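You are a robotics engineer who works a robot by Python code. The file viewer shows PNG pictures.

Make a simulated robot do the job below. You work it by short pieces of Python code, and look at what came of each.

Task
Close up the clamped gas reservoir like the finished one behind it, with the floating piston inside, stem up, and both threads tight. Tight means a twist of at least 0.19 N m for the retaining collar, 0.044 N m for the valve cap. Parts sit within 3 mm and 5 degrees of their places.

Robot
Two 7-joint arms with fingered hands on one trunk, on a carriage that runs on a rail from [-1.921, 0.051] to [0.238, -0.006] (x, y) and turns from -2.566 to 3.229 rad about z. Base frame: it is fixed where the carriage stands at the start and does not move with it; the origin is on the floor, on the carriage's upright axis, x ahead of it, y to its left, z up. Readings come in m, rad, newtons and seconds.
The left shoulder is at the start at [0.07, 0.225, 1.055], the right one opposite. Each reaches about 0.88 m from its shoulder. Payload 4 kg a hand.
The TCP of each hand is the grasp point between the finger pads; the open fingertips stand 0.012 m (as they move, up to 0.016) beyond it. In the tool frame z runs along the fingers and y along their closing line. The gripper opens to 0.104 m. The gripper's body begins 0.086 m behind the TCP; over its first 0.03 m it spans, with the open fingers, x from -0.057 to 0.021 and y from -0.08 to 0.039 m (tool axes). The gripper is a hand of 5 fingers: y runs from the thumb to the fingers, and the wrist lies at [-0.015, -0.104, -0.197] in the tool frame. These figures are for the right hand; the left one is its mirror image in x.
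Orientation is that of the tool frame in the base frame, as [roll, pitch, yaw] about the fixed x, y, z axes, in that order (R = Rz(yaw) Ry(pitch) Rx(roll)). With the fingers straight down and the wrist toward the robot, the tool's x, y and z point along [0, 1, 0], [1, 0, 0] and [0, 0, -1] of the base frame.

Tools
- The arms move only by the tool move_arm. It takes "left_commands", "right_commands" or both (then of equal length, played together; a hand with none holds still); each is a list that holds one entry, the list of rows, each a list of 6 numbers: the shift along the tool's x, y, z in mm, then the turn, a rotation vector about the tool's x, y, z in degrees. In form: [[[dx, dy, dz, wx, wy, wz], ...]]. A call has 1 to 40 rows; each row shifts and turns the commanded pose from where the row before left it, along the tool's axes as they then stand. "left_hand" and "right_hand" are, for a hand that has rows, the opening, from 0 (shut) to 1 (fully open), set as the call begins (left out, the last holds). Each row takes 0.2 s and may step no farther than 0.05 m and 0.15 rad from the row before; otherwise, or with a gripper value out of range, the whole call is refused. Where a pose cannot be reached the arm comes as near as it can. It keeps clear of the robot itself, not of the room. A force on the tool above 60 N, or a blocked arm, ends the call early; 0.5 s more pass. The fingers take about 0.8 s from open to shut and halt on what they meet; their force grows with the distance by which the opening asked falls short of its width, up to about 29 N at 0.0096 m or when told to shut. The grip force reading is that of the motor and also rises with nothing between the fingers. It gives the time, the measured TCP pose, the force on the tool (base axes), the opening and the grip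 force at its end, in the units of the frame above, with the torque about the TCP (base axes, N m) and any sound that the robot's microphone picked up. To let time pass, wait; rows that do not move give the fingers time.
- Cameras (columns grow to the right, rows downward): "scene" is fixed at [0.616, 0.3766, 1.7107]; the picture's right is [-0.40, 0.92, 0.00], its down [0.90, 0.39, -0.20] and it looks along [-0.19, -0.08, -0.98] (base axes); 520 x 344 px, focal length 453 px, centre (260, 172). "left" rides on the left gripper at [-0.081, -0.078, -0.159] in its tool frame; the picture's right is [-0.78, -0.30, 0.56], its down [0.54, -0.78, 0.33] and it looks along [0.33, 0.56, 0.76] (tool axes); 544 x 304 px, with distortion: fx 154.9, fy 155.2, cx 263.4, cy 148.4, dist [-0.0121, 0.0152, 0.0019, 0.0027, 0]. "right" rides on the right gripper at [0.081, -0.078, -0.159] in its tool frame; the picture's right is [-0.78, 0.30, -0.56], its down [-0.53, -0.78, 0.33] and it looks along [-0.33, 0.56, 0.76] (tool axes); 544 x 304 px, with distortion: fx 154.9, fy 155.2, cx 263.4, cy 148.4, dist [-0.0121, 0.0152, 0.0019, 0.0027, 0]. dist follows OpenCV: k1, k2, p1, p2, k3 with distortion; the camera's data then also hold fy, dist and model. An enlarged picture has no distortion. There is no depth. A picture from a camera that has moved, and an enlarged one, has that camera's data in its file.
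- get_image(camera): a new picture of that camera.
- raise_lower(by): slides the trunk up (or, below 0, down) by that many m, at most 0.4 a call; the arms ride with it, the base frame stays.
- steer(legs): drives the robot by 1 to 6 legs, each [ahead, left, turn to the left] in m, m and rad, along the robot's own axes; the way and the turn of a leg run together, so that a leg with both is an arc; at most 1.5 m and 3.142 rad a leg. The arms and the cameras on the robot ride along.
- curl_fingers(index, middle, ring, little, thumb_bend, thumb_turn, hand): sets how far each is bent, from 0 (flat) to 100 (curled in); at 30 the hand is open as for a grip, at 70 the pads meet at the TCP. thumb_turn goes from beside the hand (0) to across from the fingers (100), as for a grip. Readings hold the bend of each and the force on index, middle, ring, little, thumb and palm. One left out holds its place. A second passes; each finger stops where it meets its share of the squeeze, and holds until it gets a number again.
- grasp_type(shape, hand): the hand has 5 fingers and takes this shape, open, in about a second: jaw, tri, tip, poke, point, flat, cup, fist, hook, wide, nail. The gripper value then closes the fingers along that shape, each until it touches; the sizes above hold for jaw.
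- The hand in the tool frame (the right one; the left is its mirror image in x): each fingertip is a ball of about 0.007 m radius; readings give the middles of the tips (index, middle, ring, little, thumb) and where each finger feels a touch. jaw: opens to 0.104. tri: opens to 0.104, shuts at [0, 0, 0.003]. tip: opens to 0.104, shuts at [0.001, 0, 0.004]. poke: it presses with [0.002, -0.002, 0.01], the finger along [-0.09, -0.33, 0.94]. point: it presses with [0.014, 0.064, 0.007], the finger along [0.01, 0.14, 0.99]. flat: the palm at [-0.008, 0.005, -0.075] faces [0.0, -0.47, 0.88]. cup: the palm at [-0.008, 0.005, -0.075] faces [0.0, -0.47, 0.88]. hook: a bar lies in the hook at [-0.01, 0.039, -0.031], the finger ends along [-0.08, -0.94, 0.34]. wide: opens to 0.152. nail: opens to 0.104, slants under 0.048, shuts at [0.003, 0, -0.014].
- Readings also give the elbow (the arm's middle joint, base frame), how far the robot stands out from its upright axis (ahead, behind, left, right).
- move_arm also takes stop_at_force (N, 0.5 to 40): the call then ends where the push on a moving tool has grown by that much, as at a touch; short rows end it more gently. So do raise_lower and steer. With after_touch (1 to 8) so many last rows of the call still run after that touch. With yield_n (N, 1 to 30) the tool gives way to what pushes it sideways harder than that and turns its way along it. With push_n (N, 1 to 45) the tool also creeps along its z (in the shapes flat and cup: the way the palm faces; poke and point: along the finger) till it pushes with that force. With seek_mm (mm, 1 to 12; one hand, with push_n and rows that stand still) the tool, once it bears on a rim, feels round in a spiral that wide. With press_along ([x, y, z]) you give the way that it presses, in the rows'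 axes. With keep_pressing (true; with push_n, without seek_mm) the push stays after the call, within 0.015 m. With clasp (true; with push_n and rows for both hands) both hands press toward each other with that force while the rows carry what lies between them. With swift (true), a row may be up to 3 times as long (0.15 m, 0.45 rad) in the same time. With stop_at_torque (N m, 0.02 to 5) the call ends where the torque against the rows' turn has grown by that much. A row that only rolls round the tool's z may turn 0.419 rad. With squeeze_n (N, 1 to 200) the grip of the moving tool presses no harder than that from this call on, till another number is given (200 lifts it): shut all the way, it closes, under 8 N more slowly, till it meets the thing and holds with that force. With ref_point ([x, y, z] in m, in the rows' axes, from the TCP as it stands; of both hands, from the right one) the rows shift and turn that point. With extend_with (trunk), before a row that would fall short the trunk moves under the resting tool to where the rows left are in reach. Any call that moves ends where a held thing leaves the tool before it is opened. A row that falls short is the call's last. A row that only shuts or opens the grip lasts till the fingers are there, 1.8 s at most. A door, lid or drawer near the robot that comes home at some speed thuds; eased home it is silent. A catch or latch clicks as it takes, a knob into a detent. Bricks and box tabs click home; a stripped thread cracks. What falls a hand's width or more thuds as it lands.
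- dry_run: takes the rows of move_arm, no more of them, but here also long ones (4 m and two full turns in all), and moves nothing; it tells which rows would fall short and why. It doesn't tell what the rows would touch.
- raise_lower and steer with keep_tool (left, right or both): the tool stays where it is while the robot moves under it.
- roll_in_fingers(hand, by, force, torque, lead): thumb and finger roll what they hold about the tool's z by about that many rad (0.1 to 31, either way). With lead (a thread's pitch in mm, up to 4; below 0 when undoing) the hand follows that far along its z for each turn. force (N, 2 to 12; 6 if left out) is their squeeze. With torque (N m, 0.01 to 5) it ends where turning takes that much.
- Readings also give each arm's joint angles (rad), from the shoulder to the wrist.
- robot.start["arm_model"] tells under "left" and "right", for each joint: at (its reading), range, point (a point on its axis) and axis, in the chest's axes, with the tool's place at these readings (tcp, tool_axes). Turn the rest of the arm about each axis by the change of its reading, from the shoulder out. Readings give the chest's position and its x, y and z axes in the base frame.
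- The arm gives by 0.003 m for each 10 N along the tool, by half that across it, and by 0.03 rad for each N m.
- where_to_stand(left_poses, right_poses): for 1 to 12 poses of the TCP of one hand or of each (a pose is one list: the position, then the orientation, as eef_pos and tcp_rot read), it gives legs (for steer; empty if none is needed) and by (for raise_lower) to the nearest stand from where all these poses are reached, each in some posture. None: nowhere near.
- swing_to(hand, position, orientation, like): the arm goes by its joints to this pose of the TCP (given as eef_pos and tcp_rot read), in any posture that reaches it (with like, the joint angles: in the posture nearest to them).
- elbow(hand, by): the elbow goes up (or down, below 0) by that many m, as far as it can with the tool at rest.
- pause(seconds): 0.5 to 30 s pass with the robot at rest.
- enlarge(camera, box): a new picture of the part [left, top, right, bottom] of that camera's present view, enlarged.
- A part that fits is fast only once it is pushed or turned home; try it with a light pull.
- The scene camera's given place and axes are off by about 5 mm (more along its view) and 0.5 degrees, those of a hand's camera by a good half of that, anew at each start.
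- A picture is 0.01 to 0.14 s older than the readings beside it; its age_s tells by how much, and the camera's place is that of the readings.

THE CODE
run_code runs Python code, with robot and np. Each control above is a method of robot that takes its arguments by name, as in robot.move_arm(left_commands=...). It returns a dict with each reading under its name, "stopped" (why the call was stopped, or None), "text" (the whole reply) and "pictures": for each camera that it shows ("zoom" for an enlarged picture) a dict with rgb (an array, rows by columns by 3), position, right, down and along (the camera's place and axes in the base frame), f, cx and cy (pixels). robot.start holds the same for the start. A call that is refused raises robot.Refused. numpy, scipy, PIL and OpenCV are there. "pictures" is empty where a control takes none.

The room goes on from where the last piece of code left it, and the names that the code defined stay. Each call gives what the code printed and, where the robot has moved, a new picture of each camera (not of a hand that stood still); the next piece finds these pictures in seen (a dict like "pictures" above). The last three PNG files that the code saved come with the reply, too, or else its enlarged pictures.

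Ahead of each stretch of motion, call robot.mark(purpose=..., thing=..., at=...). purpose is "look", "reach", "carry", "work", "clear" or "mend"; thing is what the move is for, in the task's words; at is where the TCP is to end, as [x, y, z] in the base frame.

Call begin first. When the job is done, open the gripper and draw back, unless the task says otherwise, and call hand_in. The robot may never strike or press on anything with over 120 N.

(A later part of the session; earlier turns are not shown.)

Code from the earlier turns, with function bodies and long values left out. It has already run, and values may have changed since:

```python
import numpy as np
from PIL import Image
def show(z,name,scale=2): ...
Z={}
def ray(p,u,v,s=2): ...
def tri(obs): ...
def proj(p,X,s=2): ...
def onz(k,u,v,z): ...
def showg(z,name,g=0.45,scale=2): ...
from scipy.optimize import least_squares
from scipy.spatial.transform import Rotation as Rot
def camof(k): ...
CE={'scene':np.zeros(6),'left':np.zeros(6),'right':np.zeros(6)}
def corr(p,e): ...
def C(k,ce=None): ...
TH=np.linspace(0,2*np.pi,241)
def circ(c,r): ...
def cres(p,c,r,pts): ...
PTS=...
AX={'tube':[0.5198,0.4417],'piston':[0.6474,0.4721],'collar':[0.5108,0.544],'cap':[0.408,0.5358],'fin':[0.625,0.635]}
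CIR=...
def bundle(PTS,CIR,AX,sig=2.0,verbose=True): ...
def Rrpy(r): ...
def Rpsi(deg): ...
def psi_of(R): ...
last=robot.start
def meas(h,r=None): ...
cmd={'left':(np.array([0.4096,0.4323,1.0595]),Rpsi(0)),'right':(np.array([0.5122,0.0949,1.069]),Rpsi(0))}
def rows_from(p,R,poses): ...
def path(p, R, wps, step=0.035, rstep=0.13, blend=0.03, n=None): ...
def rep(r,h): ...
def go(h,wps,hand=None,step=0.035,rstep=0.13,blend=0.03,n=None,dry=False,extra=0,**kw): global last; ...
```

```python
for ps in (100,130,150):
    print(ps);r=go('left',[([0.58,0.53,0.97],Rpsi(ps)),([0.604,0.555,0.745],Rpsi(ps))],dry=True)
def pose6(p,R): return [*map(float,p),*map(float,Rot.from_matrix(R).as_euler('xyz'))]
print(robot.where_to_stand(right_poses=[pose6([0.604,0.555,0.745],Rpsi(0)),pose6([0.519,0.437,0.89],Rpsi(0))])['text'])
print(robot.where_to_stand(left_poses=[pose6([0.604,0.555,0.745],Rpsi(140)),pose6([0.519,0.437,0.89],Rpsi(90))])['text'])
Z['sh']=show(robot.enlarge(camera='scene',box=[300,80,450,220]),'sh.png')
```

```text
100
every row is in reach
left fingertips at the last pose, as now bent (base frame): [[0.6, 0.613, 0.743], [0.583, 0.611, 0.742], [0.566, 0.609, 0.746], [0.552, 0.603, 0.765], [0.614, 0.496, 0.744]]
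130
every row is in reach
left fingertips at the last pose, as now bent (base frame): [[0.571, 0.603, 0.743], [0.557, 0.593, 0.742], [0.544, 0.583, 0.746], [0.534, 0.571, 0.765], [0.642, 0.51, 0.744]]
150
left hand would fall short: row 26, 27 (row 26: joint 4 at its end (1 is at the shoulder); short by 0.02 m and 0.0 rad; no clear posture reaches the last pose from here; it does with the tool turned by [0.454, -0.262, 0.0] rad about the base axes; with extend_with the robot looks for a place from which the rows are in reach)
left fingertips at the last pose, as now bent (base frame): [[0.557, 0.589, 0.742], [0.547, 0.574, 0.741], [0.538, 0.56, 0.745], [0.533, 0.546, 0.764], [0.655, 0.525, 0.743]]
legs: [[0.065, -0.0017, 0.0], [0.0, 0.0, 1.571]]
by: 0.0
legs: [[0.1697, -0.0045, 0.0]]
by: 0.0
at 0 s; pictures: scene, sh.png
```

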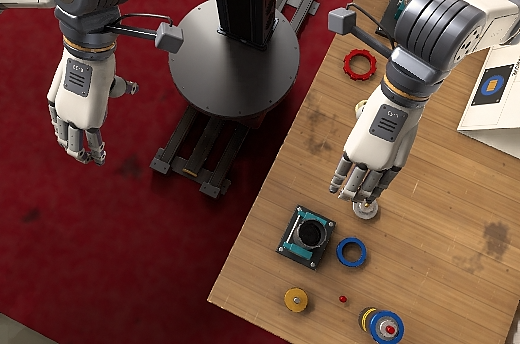

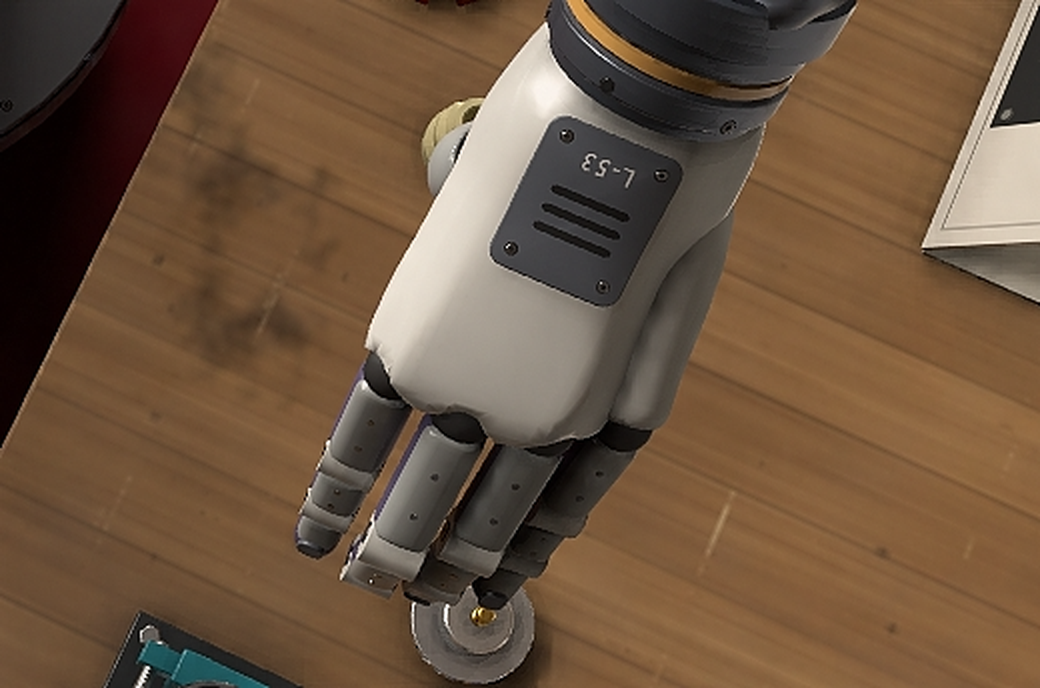

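```python
robot.mark(purpose='reach',thing='floating piston',at=[0.644,0.467,0.773])
last=robot.grasp_type(shape='tip',hand='left')
print(last['left_fingertips'],last['left_bend'])
r=go('left',[([0.60,0.46,0.985],Rpsi(6)),([0.644,0.467,0.90],Rpsi(10)),([0.644,0.467,0.835],Rpsi(10))],hand=0.33,step=0.04)
print(r['left_fingertips'],r['left_bend'])
print(r['text'])
```

```text
[[-0.0002, 0.0584, 0.0028], [0.0084, -0.0043, -0.043], [0.0251, -0.0081, -0.0498], [0.0361, -0.0098, -0.0547], [0.0004, -0.0592, 0.0019]] [31.0, 90.0, 92.0, 92.0, 30.0, 97.0]
t 3.6 stopped None left pos [0.645  0.4695 0.836 ] psi 9.6 z [ 0.003 -0.002 -1.   ] cmd-meas [-1.  -2.5 -1. ]
  F [-0.2, 0.4, -0.3] T [0.02, 0.01, 0.0] open 0.035 grip 0.1 ff [0.0, 0.0, 0.0, 0.0, 0.0, 0.1] q [-0.941, 2.192, 0.49, 1.417, 1.651, -0.539, 0.613]
   left joints allow a turn about the tool's z of : [0.873, -1.396]
[[0.0001, 0.0243, 0.0035], [0.0085, -0.0039, -0.0468], [0.0249, -0.0071, -0.0555], [0.0365, -0.0085, -0.0624], [-0.0004, -0.025, 0.0041]] [57.0, 93.0, 95.0, 96.0, 57.0, 100.0]
clock: 3.6
left_eef_pos: [0.645, 0.4695, 0.836]
left_tcp_rot: [3.139, 0.002, 1.739]
left_ft_force: [-0.2, 0.4, -0.3]
left_wrist_torque: [0.02, 0.01, 0.0]
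left_opening: 0.035
left_grasp_force: 0.1
left_shape: tip
left_bend: [57.0, 93.0, 95.0, 96.0, 57.0, 100.0]
left_finger forces: [0.0, 0.0, 0.0, 0.0, 0.0, 0.1]
left_fingertips: [[0.0001, 0.0243, 0.0035], [0.0085, -0.0039, -0.0468], [0.0249, -0.0071, -0.0555], [0.0365, -0.0085, -0.0624], [-0.0004, -0.025, 0.0041]]
left_joint angles: [-0.941, 2.192, 0.49, 1.417, 1.651, -0.539, 0.613]
left_elbow: [0.2465, 0.4955, 1.163]
right_eef_pos: [0.5124, 0.0948, 1.0694]
right_tcp_rot: [-3.14, 0.0, 1.573]
right_ft_force: [-0.7, -0.1, 0.1]
right_wrist_torque: [-0.02, 0.01, 0.02]
right_opening: 0.1034
right_grasp_force: 0.1
right_shape: jaw
right_bend: [30.0, 30.0, 30.0, 30.0, 30.0, 97.0]
right_finger forces: [0.0, 0.1, 0.1, 0.0, 0.0, 0.1]
right_fingertips: [[0.0058, 0.0579, 0.0035], [-0.0115, 0.0586, 0.0048], [-0.028, 0.0597, 0.0002], [-0.0424, 0.0566, -0.0193], [-0.0003, -0.0588, 0.0024]]
right_joint angles: [1.695, -0.028, -1.054, 1.541, 0.972, -2.011, 1.29]
right_elbow: [0.4041, -0.198, 1.1077]
left joints allow a turn about the tool's z of: [0.873, -1.396]
trunk travel left (down, up): [-0.55, 0.39]
robot x, y, heading: [0.0007, 0.0007, -0.003]
stands out: [0.695, 2.144, 0.57, 0.288]
chest position: [-0.0005, 0.0008, 1.0541]
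chest axes: [[1.0, 0.0, 0.0], [0.0, 1.0, 0.0], [0.0, 0.0, 1.0]]
at 4 s; pictures: scene, left
```

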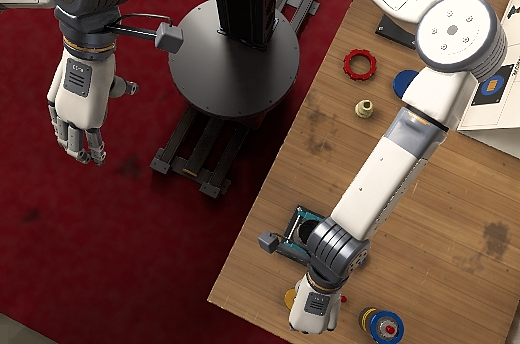

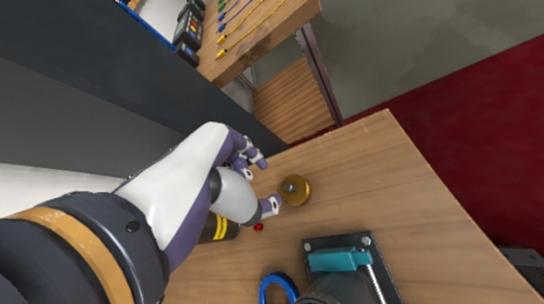

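```python
g=robot.get_image(camera='left');print(g.keys());print(g['text']);print({a:b for a,b in g['pictures']['left'].items() if a!='rgb'})
print({a:b for a,b in seen['left'].items() if a!='rgb'})
Z['l5']=show(robot.enlarge(camera='left',box=[235,145,335,235]),'l5.png')
Z['l6']=show(robot.enlarge(camera='left',box=[245,220,400,304]),'l6.png')
Z['r5']=show(robot.enlarge(camera='right',box=[0,0,150,110]),'r5.png')
```

```text
dict_keys(['stopped', 'text', 'taken', 'pictures'])
taken
{'position': array([0.5808, 0.3763, 0.9927]), 'right': array([-0.1594, -0.8149, -0.5573]), 'down': array([-0.8549,  0.3964, -0.335 ]), 'along': array([ 0.4938,  0.423 , -0.7597]), 'f': 154.9, 'cx': 263.4, 'cy': 148.4, 'fy': 155.2, 'dist': array([-0.0121,  0.0152,  0.0019,  0.0027,  0.    ]), 'model': 'radial', 'age_s': 0.055}
{'position': array([0.5808, 0.3763, 0.9927]), 'right': array([-0.1594, -0.8149, -0.5573]), 'down': array([-0.8549,  0.3964, -0.335 ]), 'along': array([ 0.4938,  0.423 , -0.7597]), 'f': 154.9, 'cx': 263.4, 'cy': 148.4, 'fy': 155.2, 'dist': array([-0.0121,  0.0152,  0.0019,  0.0027,  0.    ]), 'model': 'radial', 'age_s': 0.055}
at 4 s; pictures: l5.png, l6.png, r5.png
```

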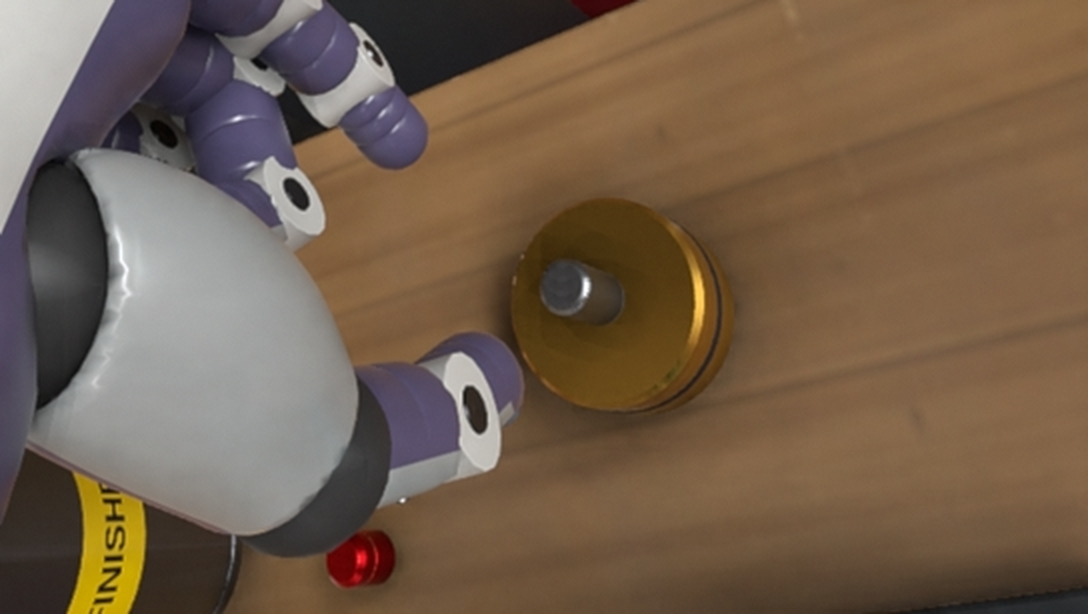

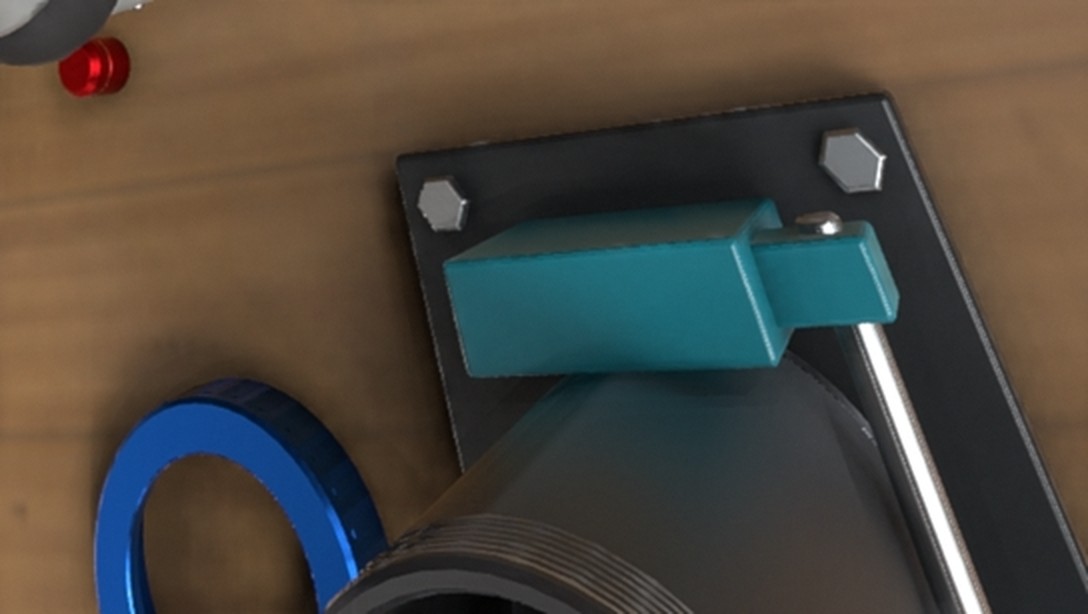

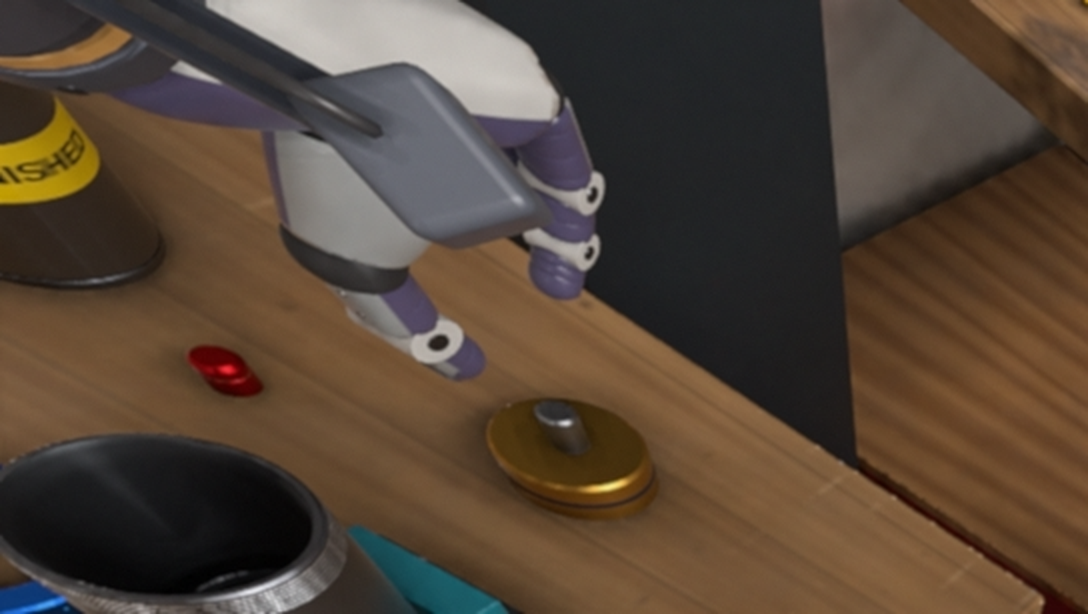

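```python
from PIL import ImageDraw
def tipsb(h,r=None):
    p,R=meas(h,r);return p+np.array((r or last)[h+'_fingertips'])@R.T
ST={k:('L0' if k[0]=='l' else 'R0' if k[0]=='r' else 'S') for k in Z}
for k in ('l5','l6'):ST[k]='L1'
SE={}
def C(k,ce=None,se=None):
    e=(ce or CE)[camof(k)].copy();s=(se if se is not None else SE).get(ST.get(k))
    if s is not None:e=e+s
    return corr(Z[k],e)
def bundle(PTS,CIR,AX,KN=[],sig=2.0,verbose=True,prior={}):
    x0=[];idx={}
    def add(n,v):
        idx[n]=slice(len(x0),len(x0)+len(v));x0.extend(v)
    for c in CE: add('ce_'+c,CE[c])
    used=set(k for o in PTS.values() for k,u,v in o)|set(k for c in CIR.values() for k in c[3])
    sts=sorted(set(ST[k] for k in used)-{'S'})
    for s in sts: add('se_'+s,SE.get(s,np.zeros(6)))
    for n,o in PTS.items(): add('p_'+n,tri(o)[0])
    for n,a in AX.items(): add('a_'+n,a)
    for n,(a,z,r,o) in CIR.items(): add('c_'+n,[z,r])
    def f(x):
        ce={c:x[idx['ce_'+c]] for c in CE};se={s:x[idx['se_'+s]] for s in sts};res=[]
        res+=list(ce['scene']/np.array([.004,.004,.007,.007,.007,.007]))
        for c in ('left','right'): res+=list(ce[c]/np.array([.0022]*3+[.004]*3))
        for s in sts: res+=list(se[s]/np.array([.0005]*3+[.0015]*3))
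        cache={}
        def G(k):
            if k not in cache: cache[k]=C(k,ce,se)
            return cache[k]
        for n,o in PTS.items():
            for k,u,v in o: res+=list((proj(G(k),x[idx['p_'+n]])-[u,v])/sig)
        for k,X,u,v,sg in KN: res+=list((proj(G(k),X)-[u,v])/sg)
        for n,(a,z,r,o) in CIR.items():
            zz,rr=x[idx['c_'+n]];c=[*x[idx['a_'+a]],zz]
            for k,pts in o.items(): res+=list(cres(G(k),c,rr,pts)/sig)
        for (n,i),(v,sg) in prior.items(): res.append((x[idx[n]][i]-v)/sg)
        return np.array(res)
    s=least_squares(f,np.array(x0,float),x_scale=0.001,loss='soft_l1',f_scale=2,max_nfev=25)
    cov=np.linalg.pinv(s.jac.T@s.jac);sd=np.sqrt(np.diag(cov))
    out={n:s.x[i] for n,i in idx.items()}
    for c in CE: CE[c]=out['ce_'+c]
    for t in sts: SE[t]=out['se_'+t]
    for n in AX: AX[n]=list(out['a_'+n])
    for n in CIR: CIR[n]=(CIR[n][0],*out['c_'+n],CIR[n][3])
    if verbose:
        print('rms',np.sqrt((s.fun**2).mean()))
        for n,i in idx.items(): print(n,s.x[i].round(4),'+-',(sd[i]*1000).round(1))
    return out
PTS['stem']+= [('l5',563,288),('r5',554,411)]
PTS['b2']+=[('l6',851,160)]
PTS['b4']=[('s1',417,600),('l6',441,204)]
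PTS['red']+=[('l6',76,71)]
CIR['pist_top'][3]['l5']=[(600,200),(680,240),(694,310),(620,408),(545,375),(513,310)]
CIR['col_in'][3]['l6']=[(205,453),(143,520),(270,490),(313,590)]
CIR['tube_in'][3]['l6']=[(470,593),(420,600),(530,605)]
B=bundle(PTS,CIR,AX)
def overlay(k,name,circles=[],pts=[],spheres=[],g=1.0):
    p=C(k);a=(255*(Z[k]['rgb']/255.)**g).astype(np.uint8);im=Image.fromarray(a);im=im.resize((im.width*2,im.height*2),Image.LANCZOS);d=ImageDraw.Draw(im)
    for c,r in circles:
        P=proj(p,circ(c,r))
        for q in P[::3]: d.ellipse([q[0]-1,q[1]-1,q[0]+1,q[1]+1],fill=(0,255,0))
    for X in pts:
        u,v=proj(p,X);d.line([u-6,v,u+6,v],fill=(255,0,255));d.line([u,v-6,u,v+6],fill=(255,0,255))
    for X,r in spheres:
        w=X-p['position'];w/=np.linalg.norm(w);a=np.cross(w,[0,0,1.]);a/=np.linalg.norm(a);b=np.cross(w,a)
        P=proj(p,X+r*(np.outer(np.cos(TH),a)+np.outer(np.sin(TH),b)))
        for q in P[::8]: d.ellipse([q[0]-1,q[1]-1,q[0]+1,q[1]+1],fill=(255,255,0))
    im.save(name)
T=tipsb('left');r_L1=last
for k in ('l5','r5'):
    overlay(k,'o_'+k+'.png',circles=[([*B['a_piston'],B['c_pist_top'][0]-dz],0.024) for dz in (0.001,0.017)],pts=[T[0],T[4],B['p_stem']],spheres=[(T[0],.007),(T[4],.007)])
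```

```text
rms 0.9055702958941871
ce_scene [-0.0004 -0.0005  0.0087  0.0057 -0.0035 -0.0067] +- [2.1 2.1 2.6 2.2 2.1 2.6]
ce_left [-0.0002 -0.0009  0.0002  0.0057 -0.0001 -0.0005] +- [1.6 1.6 1.6 2.4 2.3 2.6]
ce_right [-0.      0.0002 -0.0006 -0.0034  0.002  -0.0034] +- [1.7 1.6 1.6 2.6 2.3 3. ]
se_L0 [ 0.0001  0.     -0.      0.0007 -0.001  -0.0001] +- [0.5 0.5 0.5 1.4 1.4 1.4]
se_L1 [-0.0001 -0.0001  0.0001 -0.0001  0.001   0.0001] +- [0.5 0.5 0.5 1.4 1.5 1.4]
se_R0 [-0.      0.     -0.     -0.0004  0.0003 -0.0004] +- [0.5 0.5 0.5 1.5 1.4 1.5]
p_stem [0.6412 0.4653 0.781 ] +- [1.7 1.7 2.4]
p_red [0.6013 0.5525 0.753 ] +- [1.8 1.8 2.5]
p_b1 [0.4695 0.4    0.7542] +- [1.7 1.7 2.6]
p_b2 [0.5619 0.3978 0.7526] +- [1.7 1.7 2.5]
p_b3 [0.4714 0.4722 0.7537] +- [1.7 1.7 2.6]
p_valve [0.408  0.5241 0.7762] +- [1.7 1.8 2.8]
p_finred [0.6174 0.6232 0.8819] +- [1.8 1.8 2.4]
p_b4 [0.5639 0.4698 0.7537] +- [1.7 1.8 3.3]
a_tube [0.517  0.4355] +- [1.6 1.6]
a_piston [0.6415 0.4655] +- [1.7 1.7]
a_collar [0.5071 0.5332] +- [1.7 1.7]
a_cap [0.4076 0.5243] +- [1.7 1.7]
a_fin [0.6178 0.623 ] +- [1.8 1.8]
c_tube_in [0.8624 0.0244] +- [2.  0.1]
c_ledge_out [0.8057 0.0235] +- [2.2 0.2]
c_ledge_in [0.8047 0.0191] +- [2.2 0.1]
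c_pist_top [0.7612 0.0225] +- [2.4 0.1]
c_col_in [0.7531 0.0207] +- [2.4 0.2]
c_fin_in [0.8559 0.021 ] +- [2.4 0.2]
c_boss [0.7634 0.0148] +- [2.6 0.2]
c_flange [0.7526 0.0264] +- [2.7 0.2]
at 4 s; pictures: o_l5.png, o_r5.png
```

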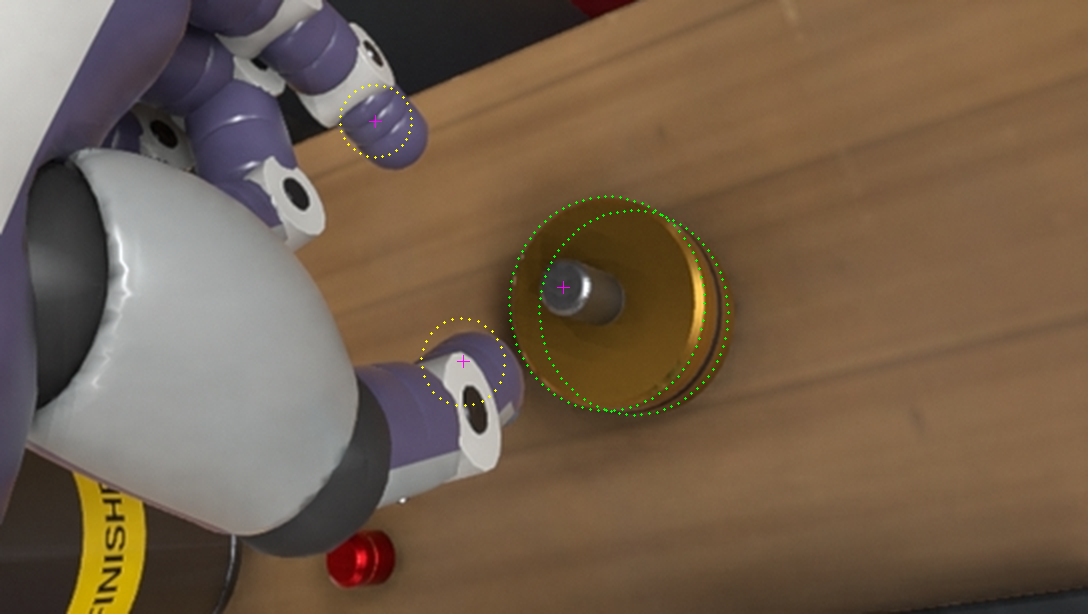

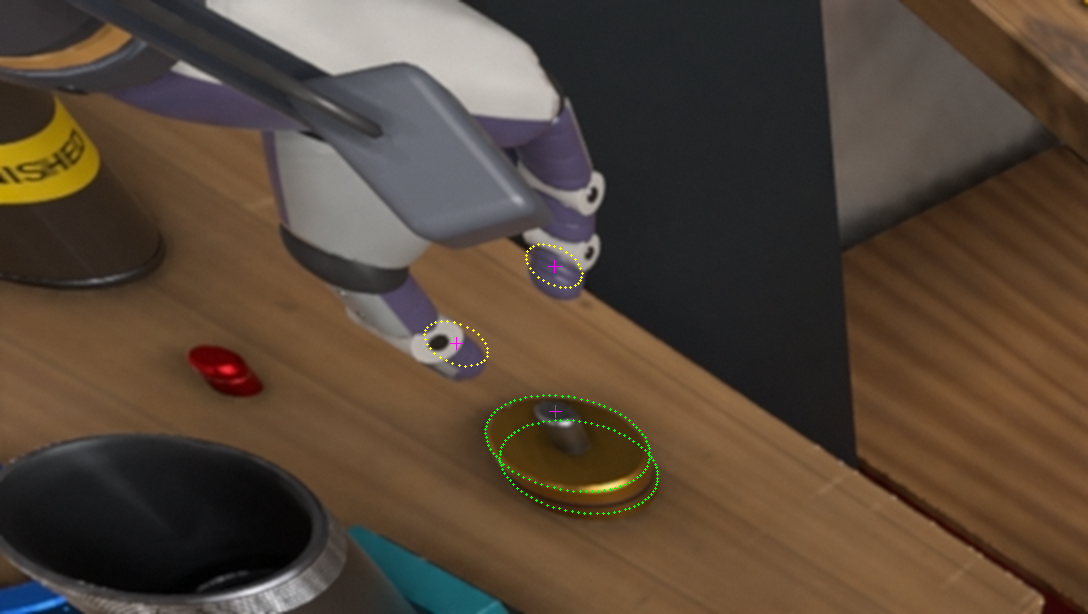

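```python
Z['r6']=show(robot.enlarge(camera='right',box=[220,195,290,250]),'r6.png');ST['r6']='R0'
Z['r7']=show(robot.enlarge(camera='right',box=[250,115,320,170]),'r7.png');ST['r7']='R0'
Z['l7']=show(robot.enlarge(camera='left',box=[250,150,290,175]),'l7.png');ST['l7']='L1'
TR=tipsb('right')
for k in ('r6','r7'): overlay(k,'o_'+k+'.png',pts=list(TR),spheres=[(t,.007) for t in TR])
overlay('l7','o_l7.png',pts=[T[0],T[4]],spheres=[(T[0],.007),(T[4],.007)])
```

```text
at 4 s; pictures: o_r6.png, o_r7.png, o_l7.png
```

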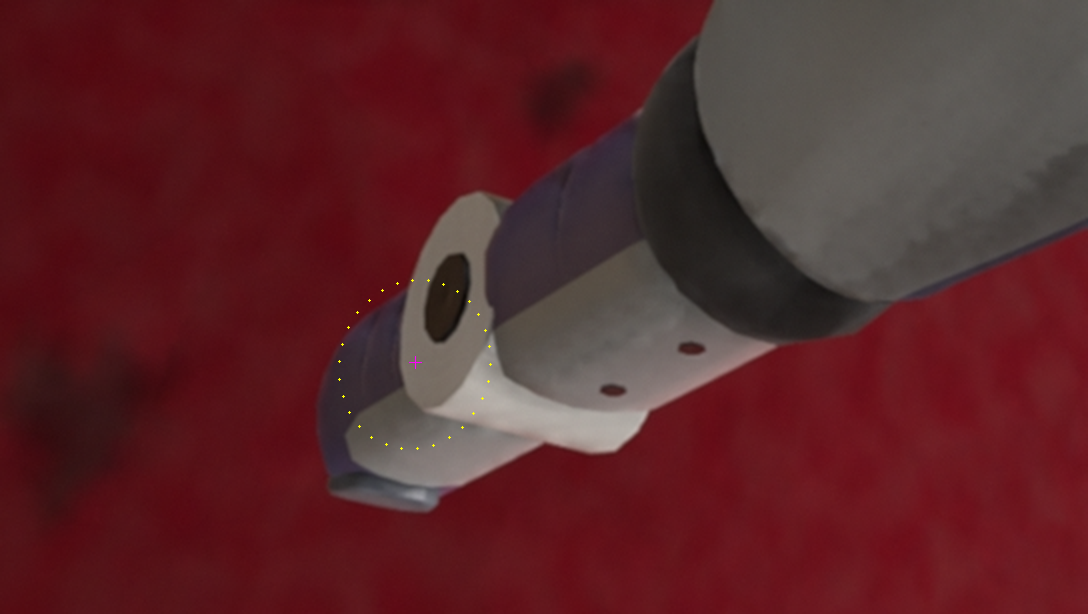

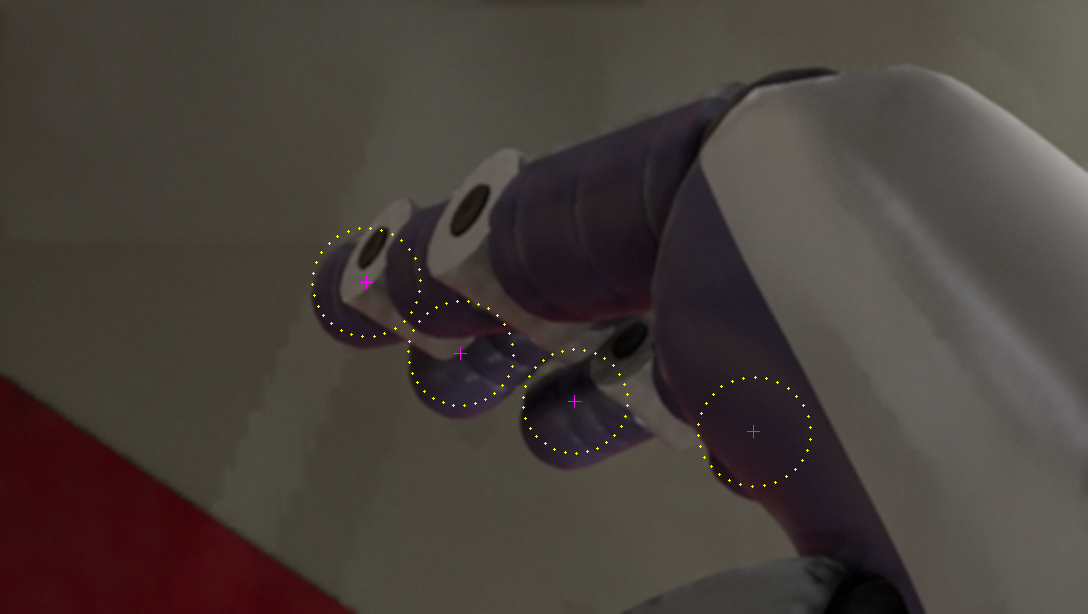

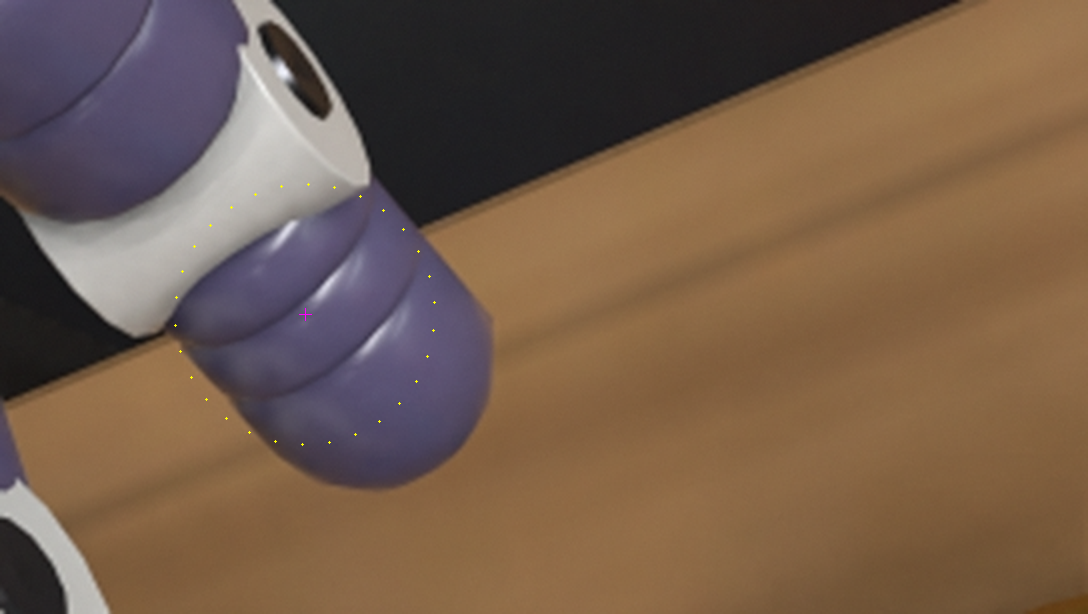

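```python
robot.mark(purpose='reach',thing='floating piston',at=[0.6413,0.4654,0.780])
cmd['left']=(meas('left')[0],Rpsi(10))
r=go('left',[([0.6413,0.4654,0.815],Rpsi(10)),([0.6413,0.4654,0.780],Rpsi(10))],hand=0.25,step=0.016,blend=0.01,extra=1)
T=tipsb('left');print(T[[0,4]],r['left_fingertips'])
Z['l8']=show(robot.enlarge(camera='left',box=[235,150,315,205]),'l8.png');ST['l8']='L2'
Z['r8']=show(robot.enlarge(camera='right',box=[50,50,130,105]),'r8.png');ST['r8']='R0'
for k in ('l8','r8'):
    overlay(k,'o_'+k+'.png',circles=[([*B['a_piston'],B['c_pist_top'][0]],0.0225),(B['p_stem'],0.005)],pts=[T[0],T[4]],spheres=[(T[0],.007),(T[4],.007)])
```

```text
t 5.3 stopped None left pos [0.6388 0.463  0.7795] psi 9.6 z [ 0.003 -0.002 -1.   ] cmd-meas [2.5 2.4 0.5]
  F [-0.2, -0.4, 0.4] T [0.0, -0.03, -0.01] open 0.0262 grip 0.1 ff [0.1, 0.1, 0.0, 0.0, 0.1, 0.0] q [-1.044, 2.222, 0.449, 1.428, 1.524, -0.415, 0.777]
   left joints allow a turn about the tool's z of : [0.0, -1.222]
[[0.65805174 0.46676784 0.77534984]
 [0.61799211 0.45956026 0.77564512]] [[0.0005, 0.0196, 0.0042], [0.0085, -0.0039, -0.0468], [0.0245, -0.0069, -0.057], [0.0365, -0.0085, -0.0624], [0.0001, -0.0211, 0.0038]]
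at 5 s; pictures: scene, left, r8.png, o_l8.png, o_r8.png
```

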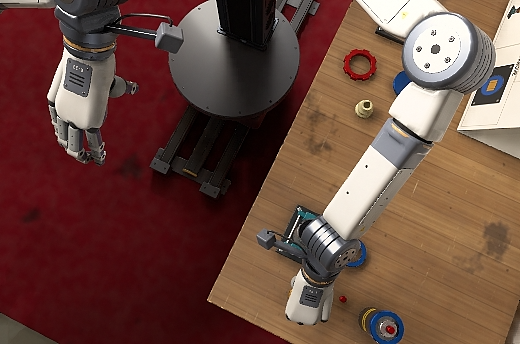

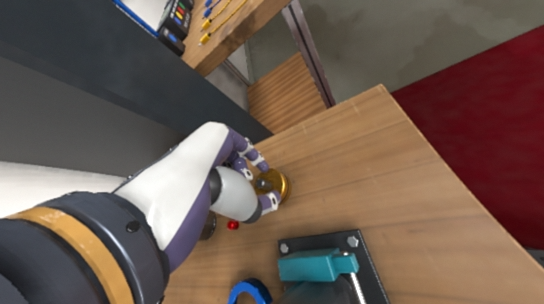

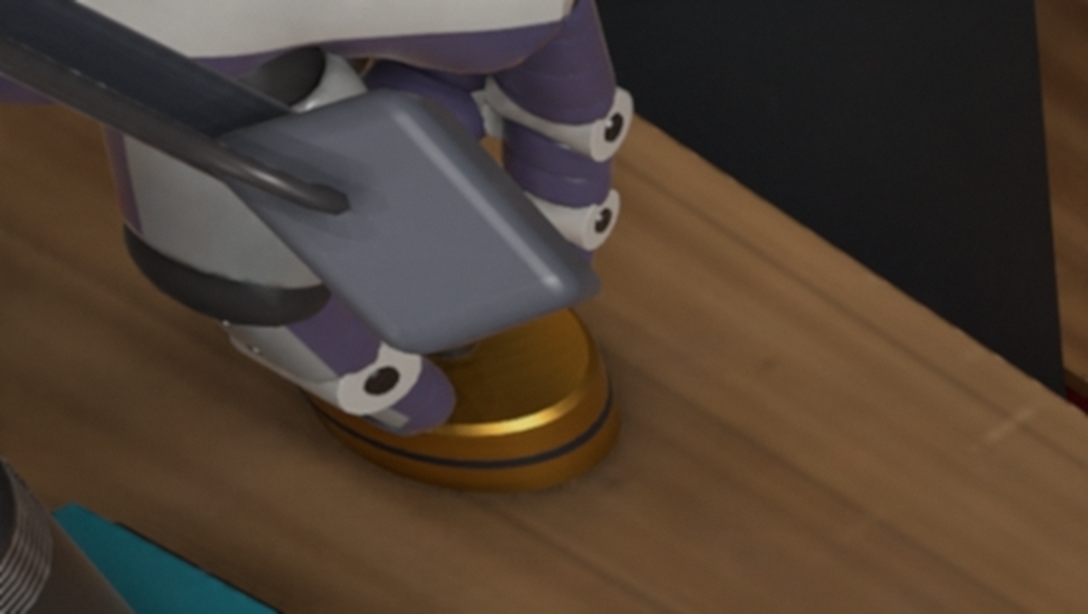

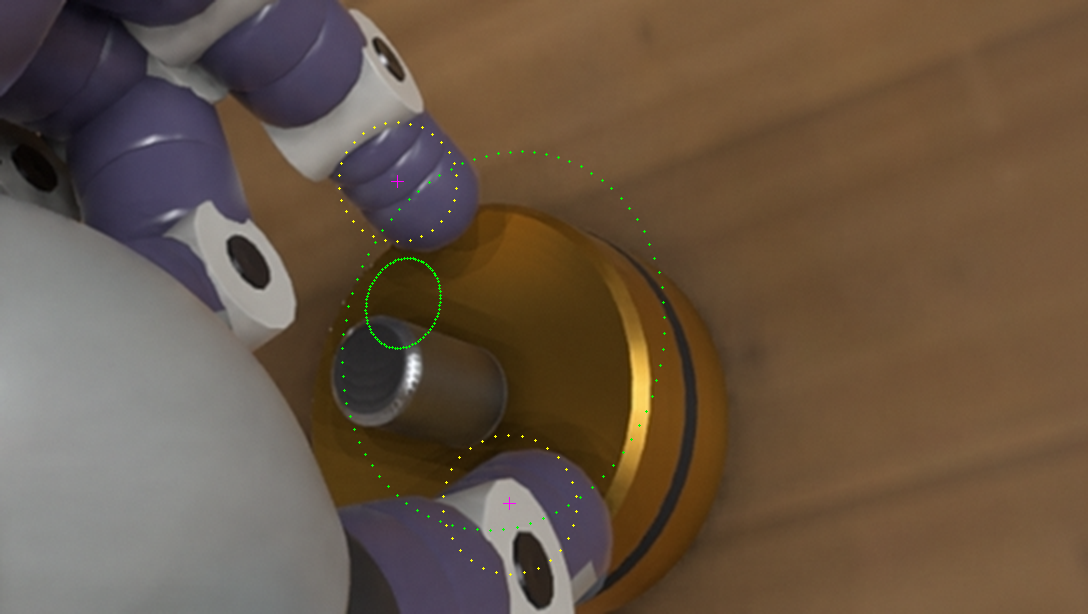

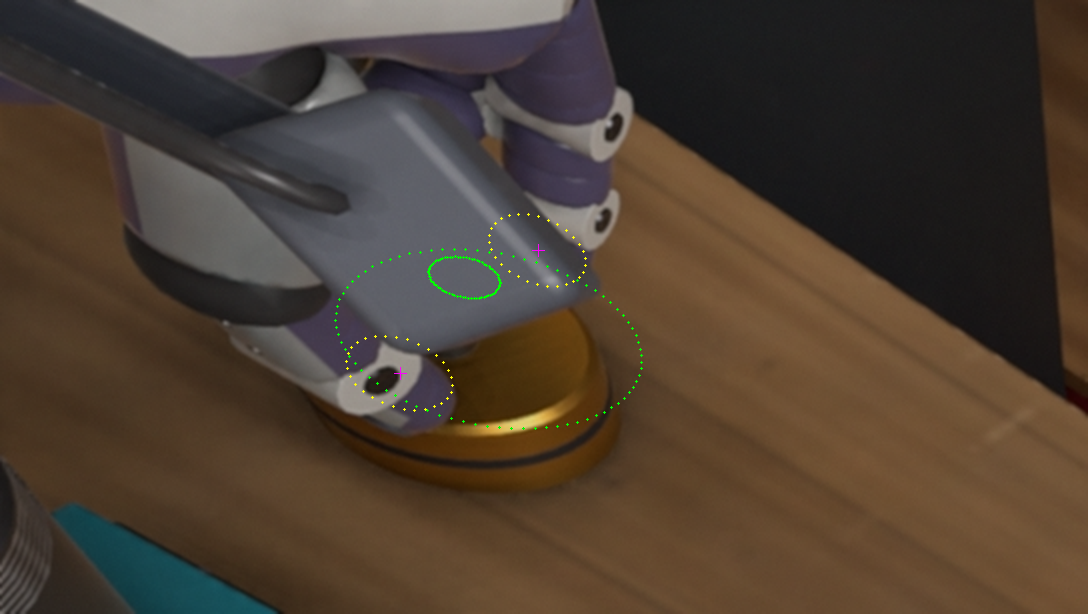

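```python
print(r['text'])
for k in ('r5','r8','l5','l8'): print(k,{a:b for a,b in Z[k].items() if a!='rgb'})
Z['r9']=show(robot.enlarge(camera='right',box=[0,0,150,110]),'r9.png');ST['r9']='R0'
Z['l9']=show(robot.enlarge(camera='left',box=[200,130,400,304]),'l9.png');ST['l9']='L2'
Z['s5']=show(robot.enlarge(camera='scene',box=[255,260,365,344]),'s5.png');ST['s5']='S'
overlay('l9','o_l9.png',circles=[([*B['a_piston'],B['c_pist_top'][0]],0.0225),([*B['a_collar'],B['c_col_in'][0]],0.0207)],pts=[B['p_red'],B['p_b2'],B['p_b4']])
overlay('r9','o_r9.png',circles=[([*B['a_piston'],B['c_pist_top'][0]],0.0225),([*B['a_tube'],B['c_tube_in'][0]],0.0244)],pts=[B['p_red']])
overlay('s5','o_s5.png',circles=[([*B['a_piston'],B['c_pist_top'][0]],0.0225)],pts=[B['p_red']])
```

```text
clock: 5.3
left_eef_pos: [0.6388, 0.463, 0.7795]
left_tcp_rot: [3.139, 0.002, 1.739]
left_ft_force: [-0.2, -0.4, 0.4]
left_wrist_torque: [0.0, -0.03, -0.01]
left_opening: 0.0262
left_grasp_force: 0.1
left_shape: tip
left_bend: [59.0, 93.0, 95.0, 96.0, 59.0, 100.0]
left_finger forces: [0.1, 0.1, 0.0, 0.0, 0.1, 0.0]
left_fingertips: [[0.0005, 0.0196, 0.0042], [0.0085, -0.0039, -0.0468], [0.0245, -0.0069, -0.057], [0.0365, -0.0085, -0.0624], [0.0001, -0.0211, 0.0038]]
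left_joint angles: [-1.044, 2.222, 0.449, 1.428, 1.524, -0.415, 0.777]
left_elbow: [0.2611, 0.4902, 1.1485]
right_eef_pos: [0.5123, 0.0948, 1.0693]
right_tcp_rot: [-3.14, 0.0, 1.573]
right_ft_force: [0.3, 0.1, 0.1]
right_wrist_torque: [0.0, 0.01, -0.01]
right_opening: 0.1034
right_grasp_force: 0.1
right_shape: jaw
right_bend: [30.0, 30.0, 30.0, 30.0, 30.0, 97.0]
right_finger forces: [0.0, 0.1, 0.1, 0.1, 0.1, 0.0]
right_fingertips: [[0.0058, 0.0579, 0.0035], [-0.0115, 0.0586, 0.0048], [-0.028, 0.0597, 0.0002], [-0.0424, 0.0566, -0.0193], [-0.0003, -0.0588, 0.0024]]
right_joint angles: [1.695, -0.028, -1.054, 1.541, 0.972, -2.011, 1.29]
right_elbow: [0.4041, -0.198, 1.1077]
left joints allow a turn about the tool's z of: [0.0, -1.222]
trunk travel left (down, up): [-0.55, 0.39]
robot x, y, heading: [0.0007, 0.0007, -0.003]
stands out: [0.686, 2.144, 0.564, 0.288]
chest position: [-0.0005, 0.0008, 1.0541]
chest axes: [[1.0, 0.0, 0.0], [0.0, 1.0, 0.0], [0.0, 0.0, 1.0]]
r5 {'position': array([0.4353, 0.1764, 1.2277]), 'right': array([ 0.2956, -0.7766,  0.5564]), 'down': array([-0.7777, -0.5339, -0.3321]), 'along': array([ 0.5549, -0.3344, -0.7617]), 'f': 429.4, 'cx': 773.5, 'cy': 409.0, 'age_s': 0.034}
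r8 {'position': array([0.4353, 0.1764, 1.2276]), 'right': array([ 0.2956, -0.7766,  0.5563]), 'down': array([-0.7777, -0.5339, -0.332 ]), 'along': array([ 0.5548, -0.3344, -0.7619]), 'f': 852.0, 'cx': 1216.1, 'cy': 542.8, 'age_s': 0.053}
l5 {'position': array([0.5808, 0.3763, 0.9927]), 'right': array([-0.1594, -0.8149, -0.5573]), 'down': array([-0.8549,  0.3964, -0.335 ]), 'along': array([ 0.4938,  0.423 , -0.7597]), 'f': 529.4, 'cx': 198.5, 'cy': 11.6, 'age_s': 0.055}
l8 {'position': array([0.5743, 0.3694, 0.9372]), 'right': array([-0.1571, -0.8148, -0.558 ]), 'down': array([-0.8543,  0.3956, -0.3372]), 'along': array([ 0.4955,  0.4237, -0.7582]), 'f': 865.6, 'cx': 207.4, 'cy': -8.8, 'age_s': 0.04}
at 5 s; pictures: o_l9.png, o_r9.png, o_s5.png
```

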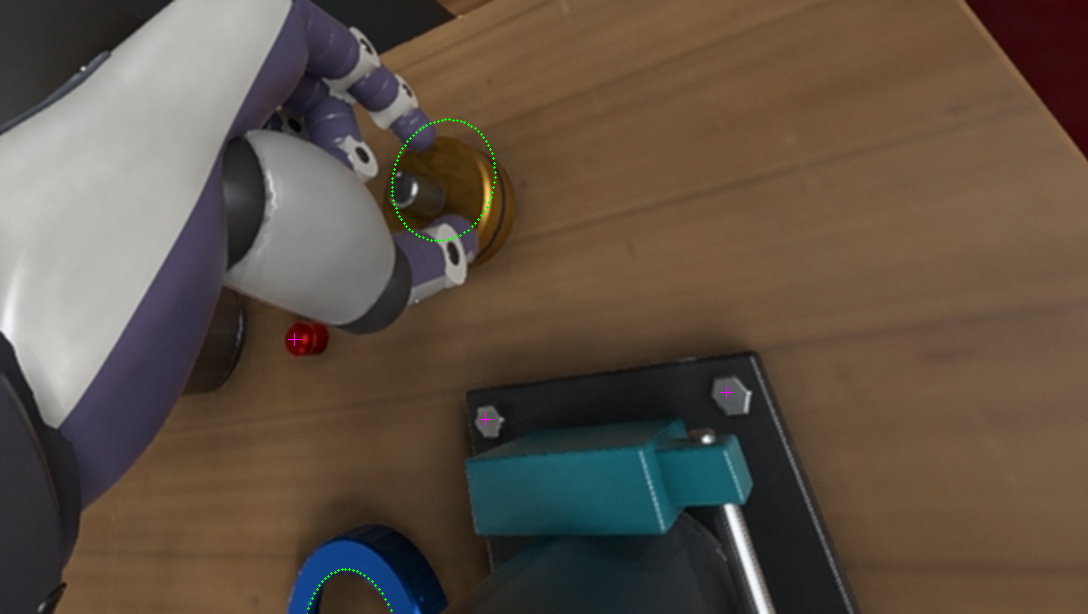

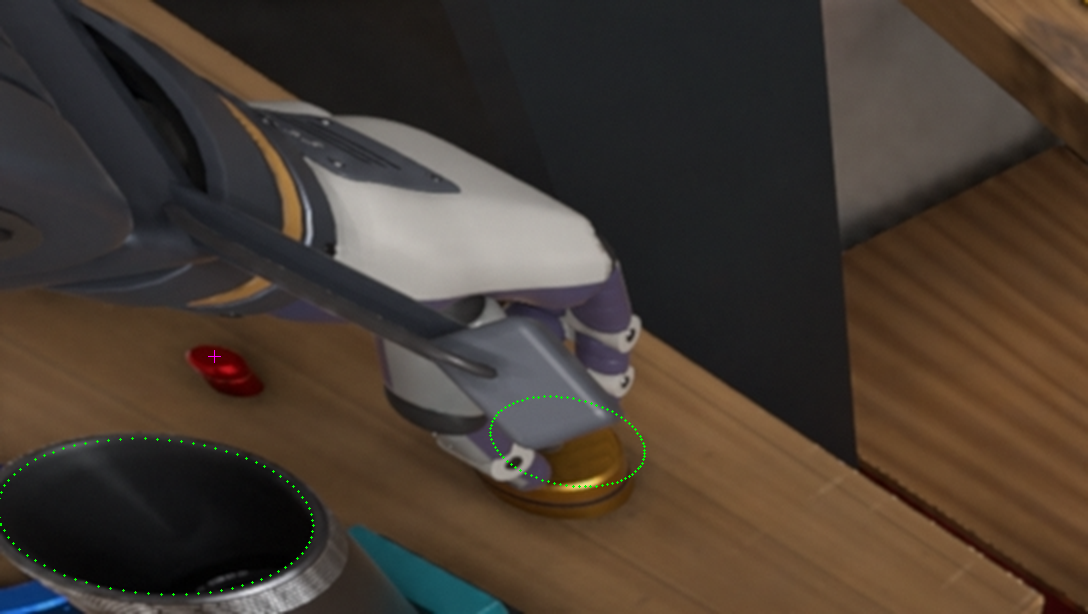

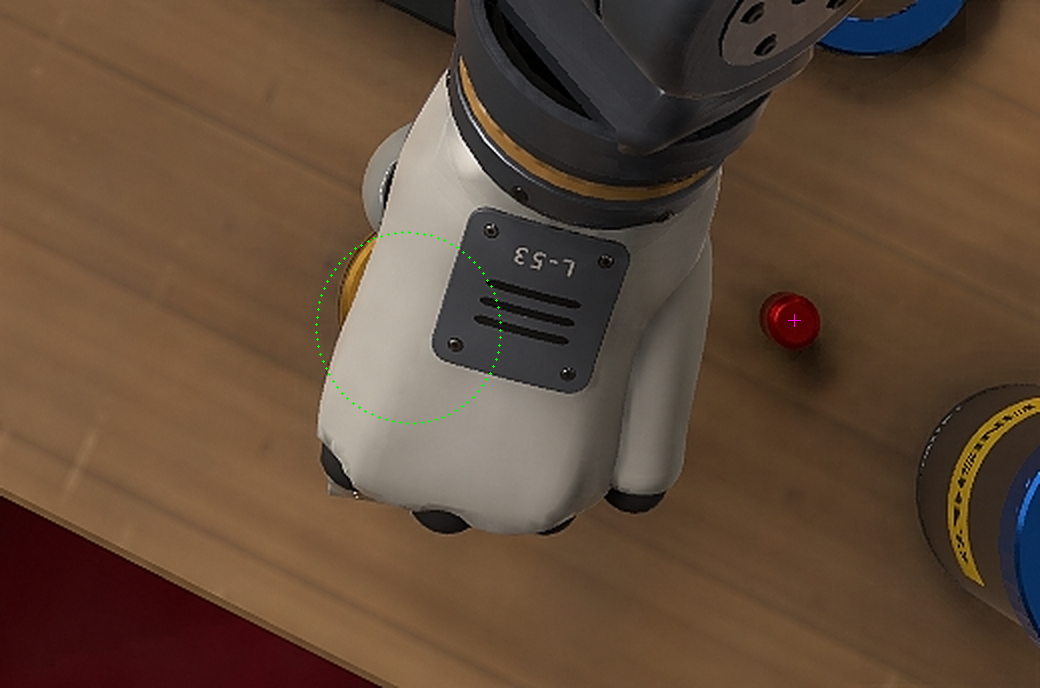

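```python
PTS['b2']+=[('l9',731,396)];PTS['b4']+=[('l9',488,421)];PTS['red']+=[('l9',296,340)]
CIR['col_in'][3]['l9']=[(347,569),(310,605),(388,605)]
AX['piston2']=[0.635,0.469]
CIR['pist2_top']=('piston2',0.761,0.0225,{'l8':[(500,209),(590,253),(630,350),(630,430),(608,500),(400,255)],'r8':[(575,320),(589,355),(560,400),(500,420),(460,422)]})
CIR['pist2_ring']=('piston2',0.751,0.024,{'l8':[(600,238),(670,310),(690,400),(675,490),(625,570)],'r8':[(610,400),(575,447),(490,465),(420,457),(330,415)]})
CIR['pist2_bot']=('piston2',0.742,0.024,{'l8':[(690,300),(728,400),(718,490),(660,575)],'r8':[(620,420),(590,468),(510,491),(430,481)]})
CIR['stem2_top']=('piston2',0.781,0.005,{'l8':[(378,318),(405,355),(366,415),(334,375)]})
CIR['stem2_bot']=('piston2',0.761,0.006,{'l8':[(490,352),(506,390),(490,428)]})
B=bundle(PTS,CIR,AX)
```

```text
rms 0.90950939036935
ce_scene [-0.0007 -0.0004  0.0089  0.0059 -0.0032 -0.0061] +- [2.  2.1 2.6 2.1 2.1 2.5]
ce_left [-0.0002 -0.0011  0.0003  0.0056 -0.0003 -0.0001] +- [1.6 1.6 1.6 2.3 2.2 2.5]
ce_right [-0.0001  0.0002 -0.0007 -0.004   0.0022 -0.003 ] +- [1.7 1.6 1.6 2.5 2.2 2.9]
se_L0 [ 0.0001  0.     -0.0001  0.0009 -0.0007  0.    ] +- [0.5 0.5 0.5 1.4 1.3 1.4]
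se_L1 [ 0.0001 -0.     -0.0001 -0.0001  0.0016  0.0003] +- [0.4 0.4 0.4 1.3 1.5 1.4]
se_L2 [-0.0002 -0.      0.0002 -0.0001 -0.0009 -0.0003] +- [0.4 0.4 0.5 1.4 1.5 1.4]
se_R0 [-0.      0.     -0.     -0.0005  0.0003 -0.0004] +- [0.5 0.5 0.5 1.5 1.4 1.5]
p_stem [0.6412 0.4651 0.7811] +- [1.7 1.6 2.2]
p_red [0.6013 0.5522 0.753 ] +- [1.7 1.7 2.3]
p_b1 [0.4695 0.3998 0.7544] +- [1.6 1.6 2.5]
p_b2 [0.5618 0.3976 0.7529] +- [1.6 1.6 2.4]
p_b3 [0.4715 0.472  0.7539] +- [1.6 1.7 2.4]
p_valve [0.4082 0.524  0.7764] +- [1.7 1.7 2.7]
p_finred [0.6175 0.623  0.8819] +- [1.7 1.8 2.3]
p_b4 [0.5639 0.4696 0.7537] +- [1.6 1.7 2.8]
a_tube [0.5171 0.4353] +- [1.6 1.6]
a_piston [0.6415 0.4652] +- [1.7 1.6]
a_collar [0.5072 0.533 ] +- [1.6 1.7]
a_cap [0.4077 0.5242] +- [1.6 1.7]
a_fin [0.6179 0.6227] +- [1.7 1.8]
a_piston2 [0.6357 0.4706] +- [1.8 2. ]
c_tube_in [0.8625 0.0244] +- [1.9 0.1]
c_ledge_out [0.8058 0.0235] +- [2.1 0.2]
c_ledge_in [0.8048 0.0191] +- [2.1 0.1]
c_pist_top [0.7612 0.0225] +- [2.2 0.1]
c_col_in [0.7535 0.0207] +- [2.2 0.2]
c_fin_in [0.8559 0.021 ] +- [2.3 0.2]
c_boss [0.7636 0.0147] +- [2.5 0.2]
c_flange [0.7528 0.0264] +- [2.6 0.2]
c_pist2_top [0.7618 0.022 ] +- [3.  0.3]
c_pist2_ring [0.7497 0.0234] +- [3.1 0.3]
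c_pist2_bot [0.7393 0.0231] +- [3.2 0.5]
c_stem2_top [0.7822 0.0051] +- [2.7 0.2]
c_stem2_bot [0.7632 0.0059] +- [3.1 0.4]
at 5 s; pictures: none, as the robot has not moved
```

```python
robot.mark(purpose='reach',thing='floating piston',at=[0.636,0.4706,0.781])
cmd['left']=(meas('left')[0],Rpsi(10))
r=go('left',[([0.6362,0.4706,0.781],Rpsi(10))],n=3,extra=1)
T=tipsb('left');print(T[[0,4]],r['left_fingertips'])
Z['l10']=show(robot.enlarge(camera='left',box=[235,150,315,205]),'l10.png');ST['l10']='L3'
overlay('l10','o_l10.png',circles=[([*B['a_piston2'],B['c_pist2_top'][0]],0.022),([*B['a_piston2'],B['c_stem2_top'][0]],0.005)],pts=[T[0],T[4],(T[0]+T[4])/2],spheres=[(T[0],.007),(T[4],.007)])
```

```text
t 6.5 stopped None left pos [0.6364 0.469  0.782 ] psi 9.6 z [ 0.003 -0.002 -1.   ] cmd-meas [-0.2  1.6 -1. ]
  F [0.1, 0.2, -0.8] T [0.01, 0.03, 0.01] open 0.0284 grip 0.1 ff [0.1, 0.0, 0.0, 0.1, 0.0, 0.0] q [-1.035, 2.204, 0.447, 1.426, 1.538, -0.417, 0.745]
   left joints allow a turn about the tool's z of : [0.0, -1.222]
[[0.65606655 0.47151967 0.77785296]
 [0.61559211 0.46556026 0.77814512]] [[-0.0008, 0.0198, 0.0042], [0.0085, -0.0039, -0.0468], [0.0248, -0.0074, -0.0543], [0.0365, -0.0085, -0.0624], [0.0001, -0.0211, 0.0038]]
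at 6 s; pictures: scene, left, l10.png, o_l10.png
```

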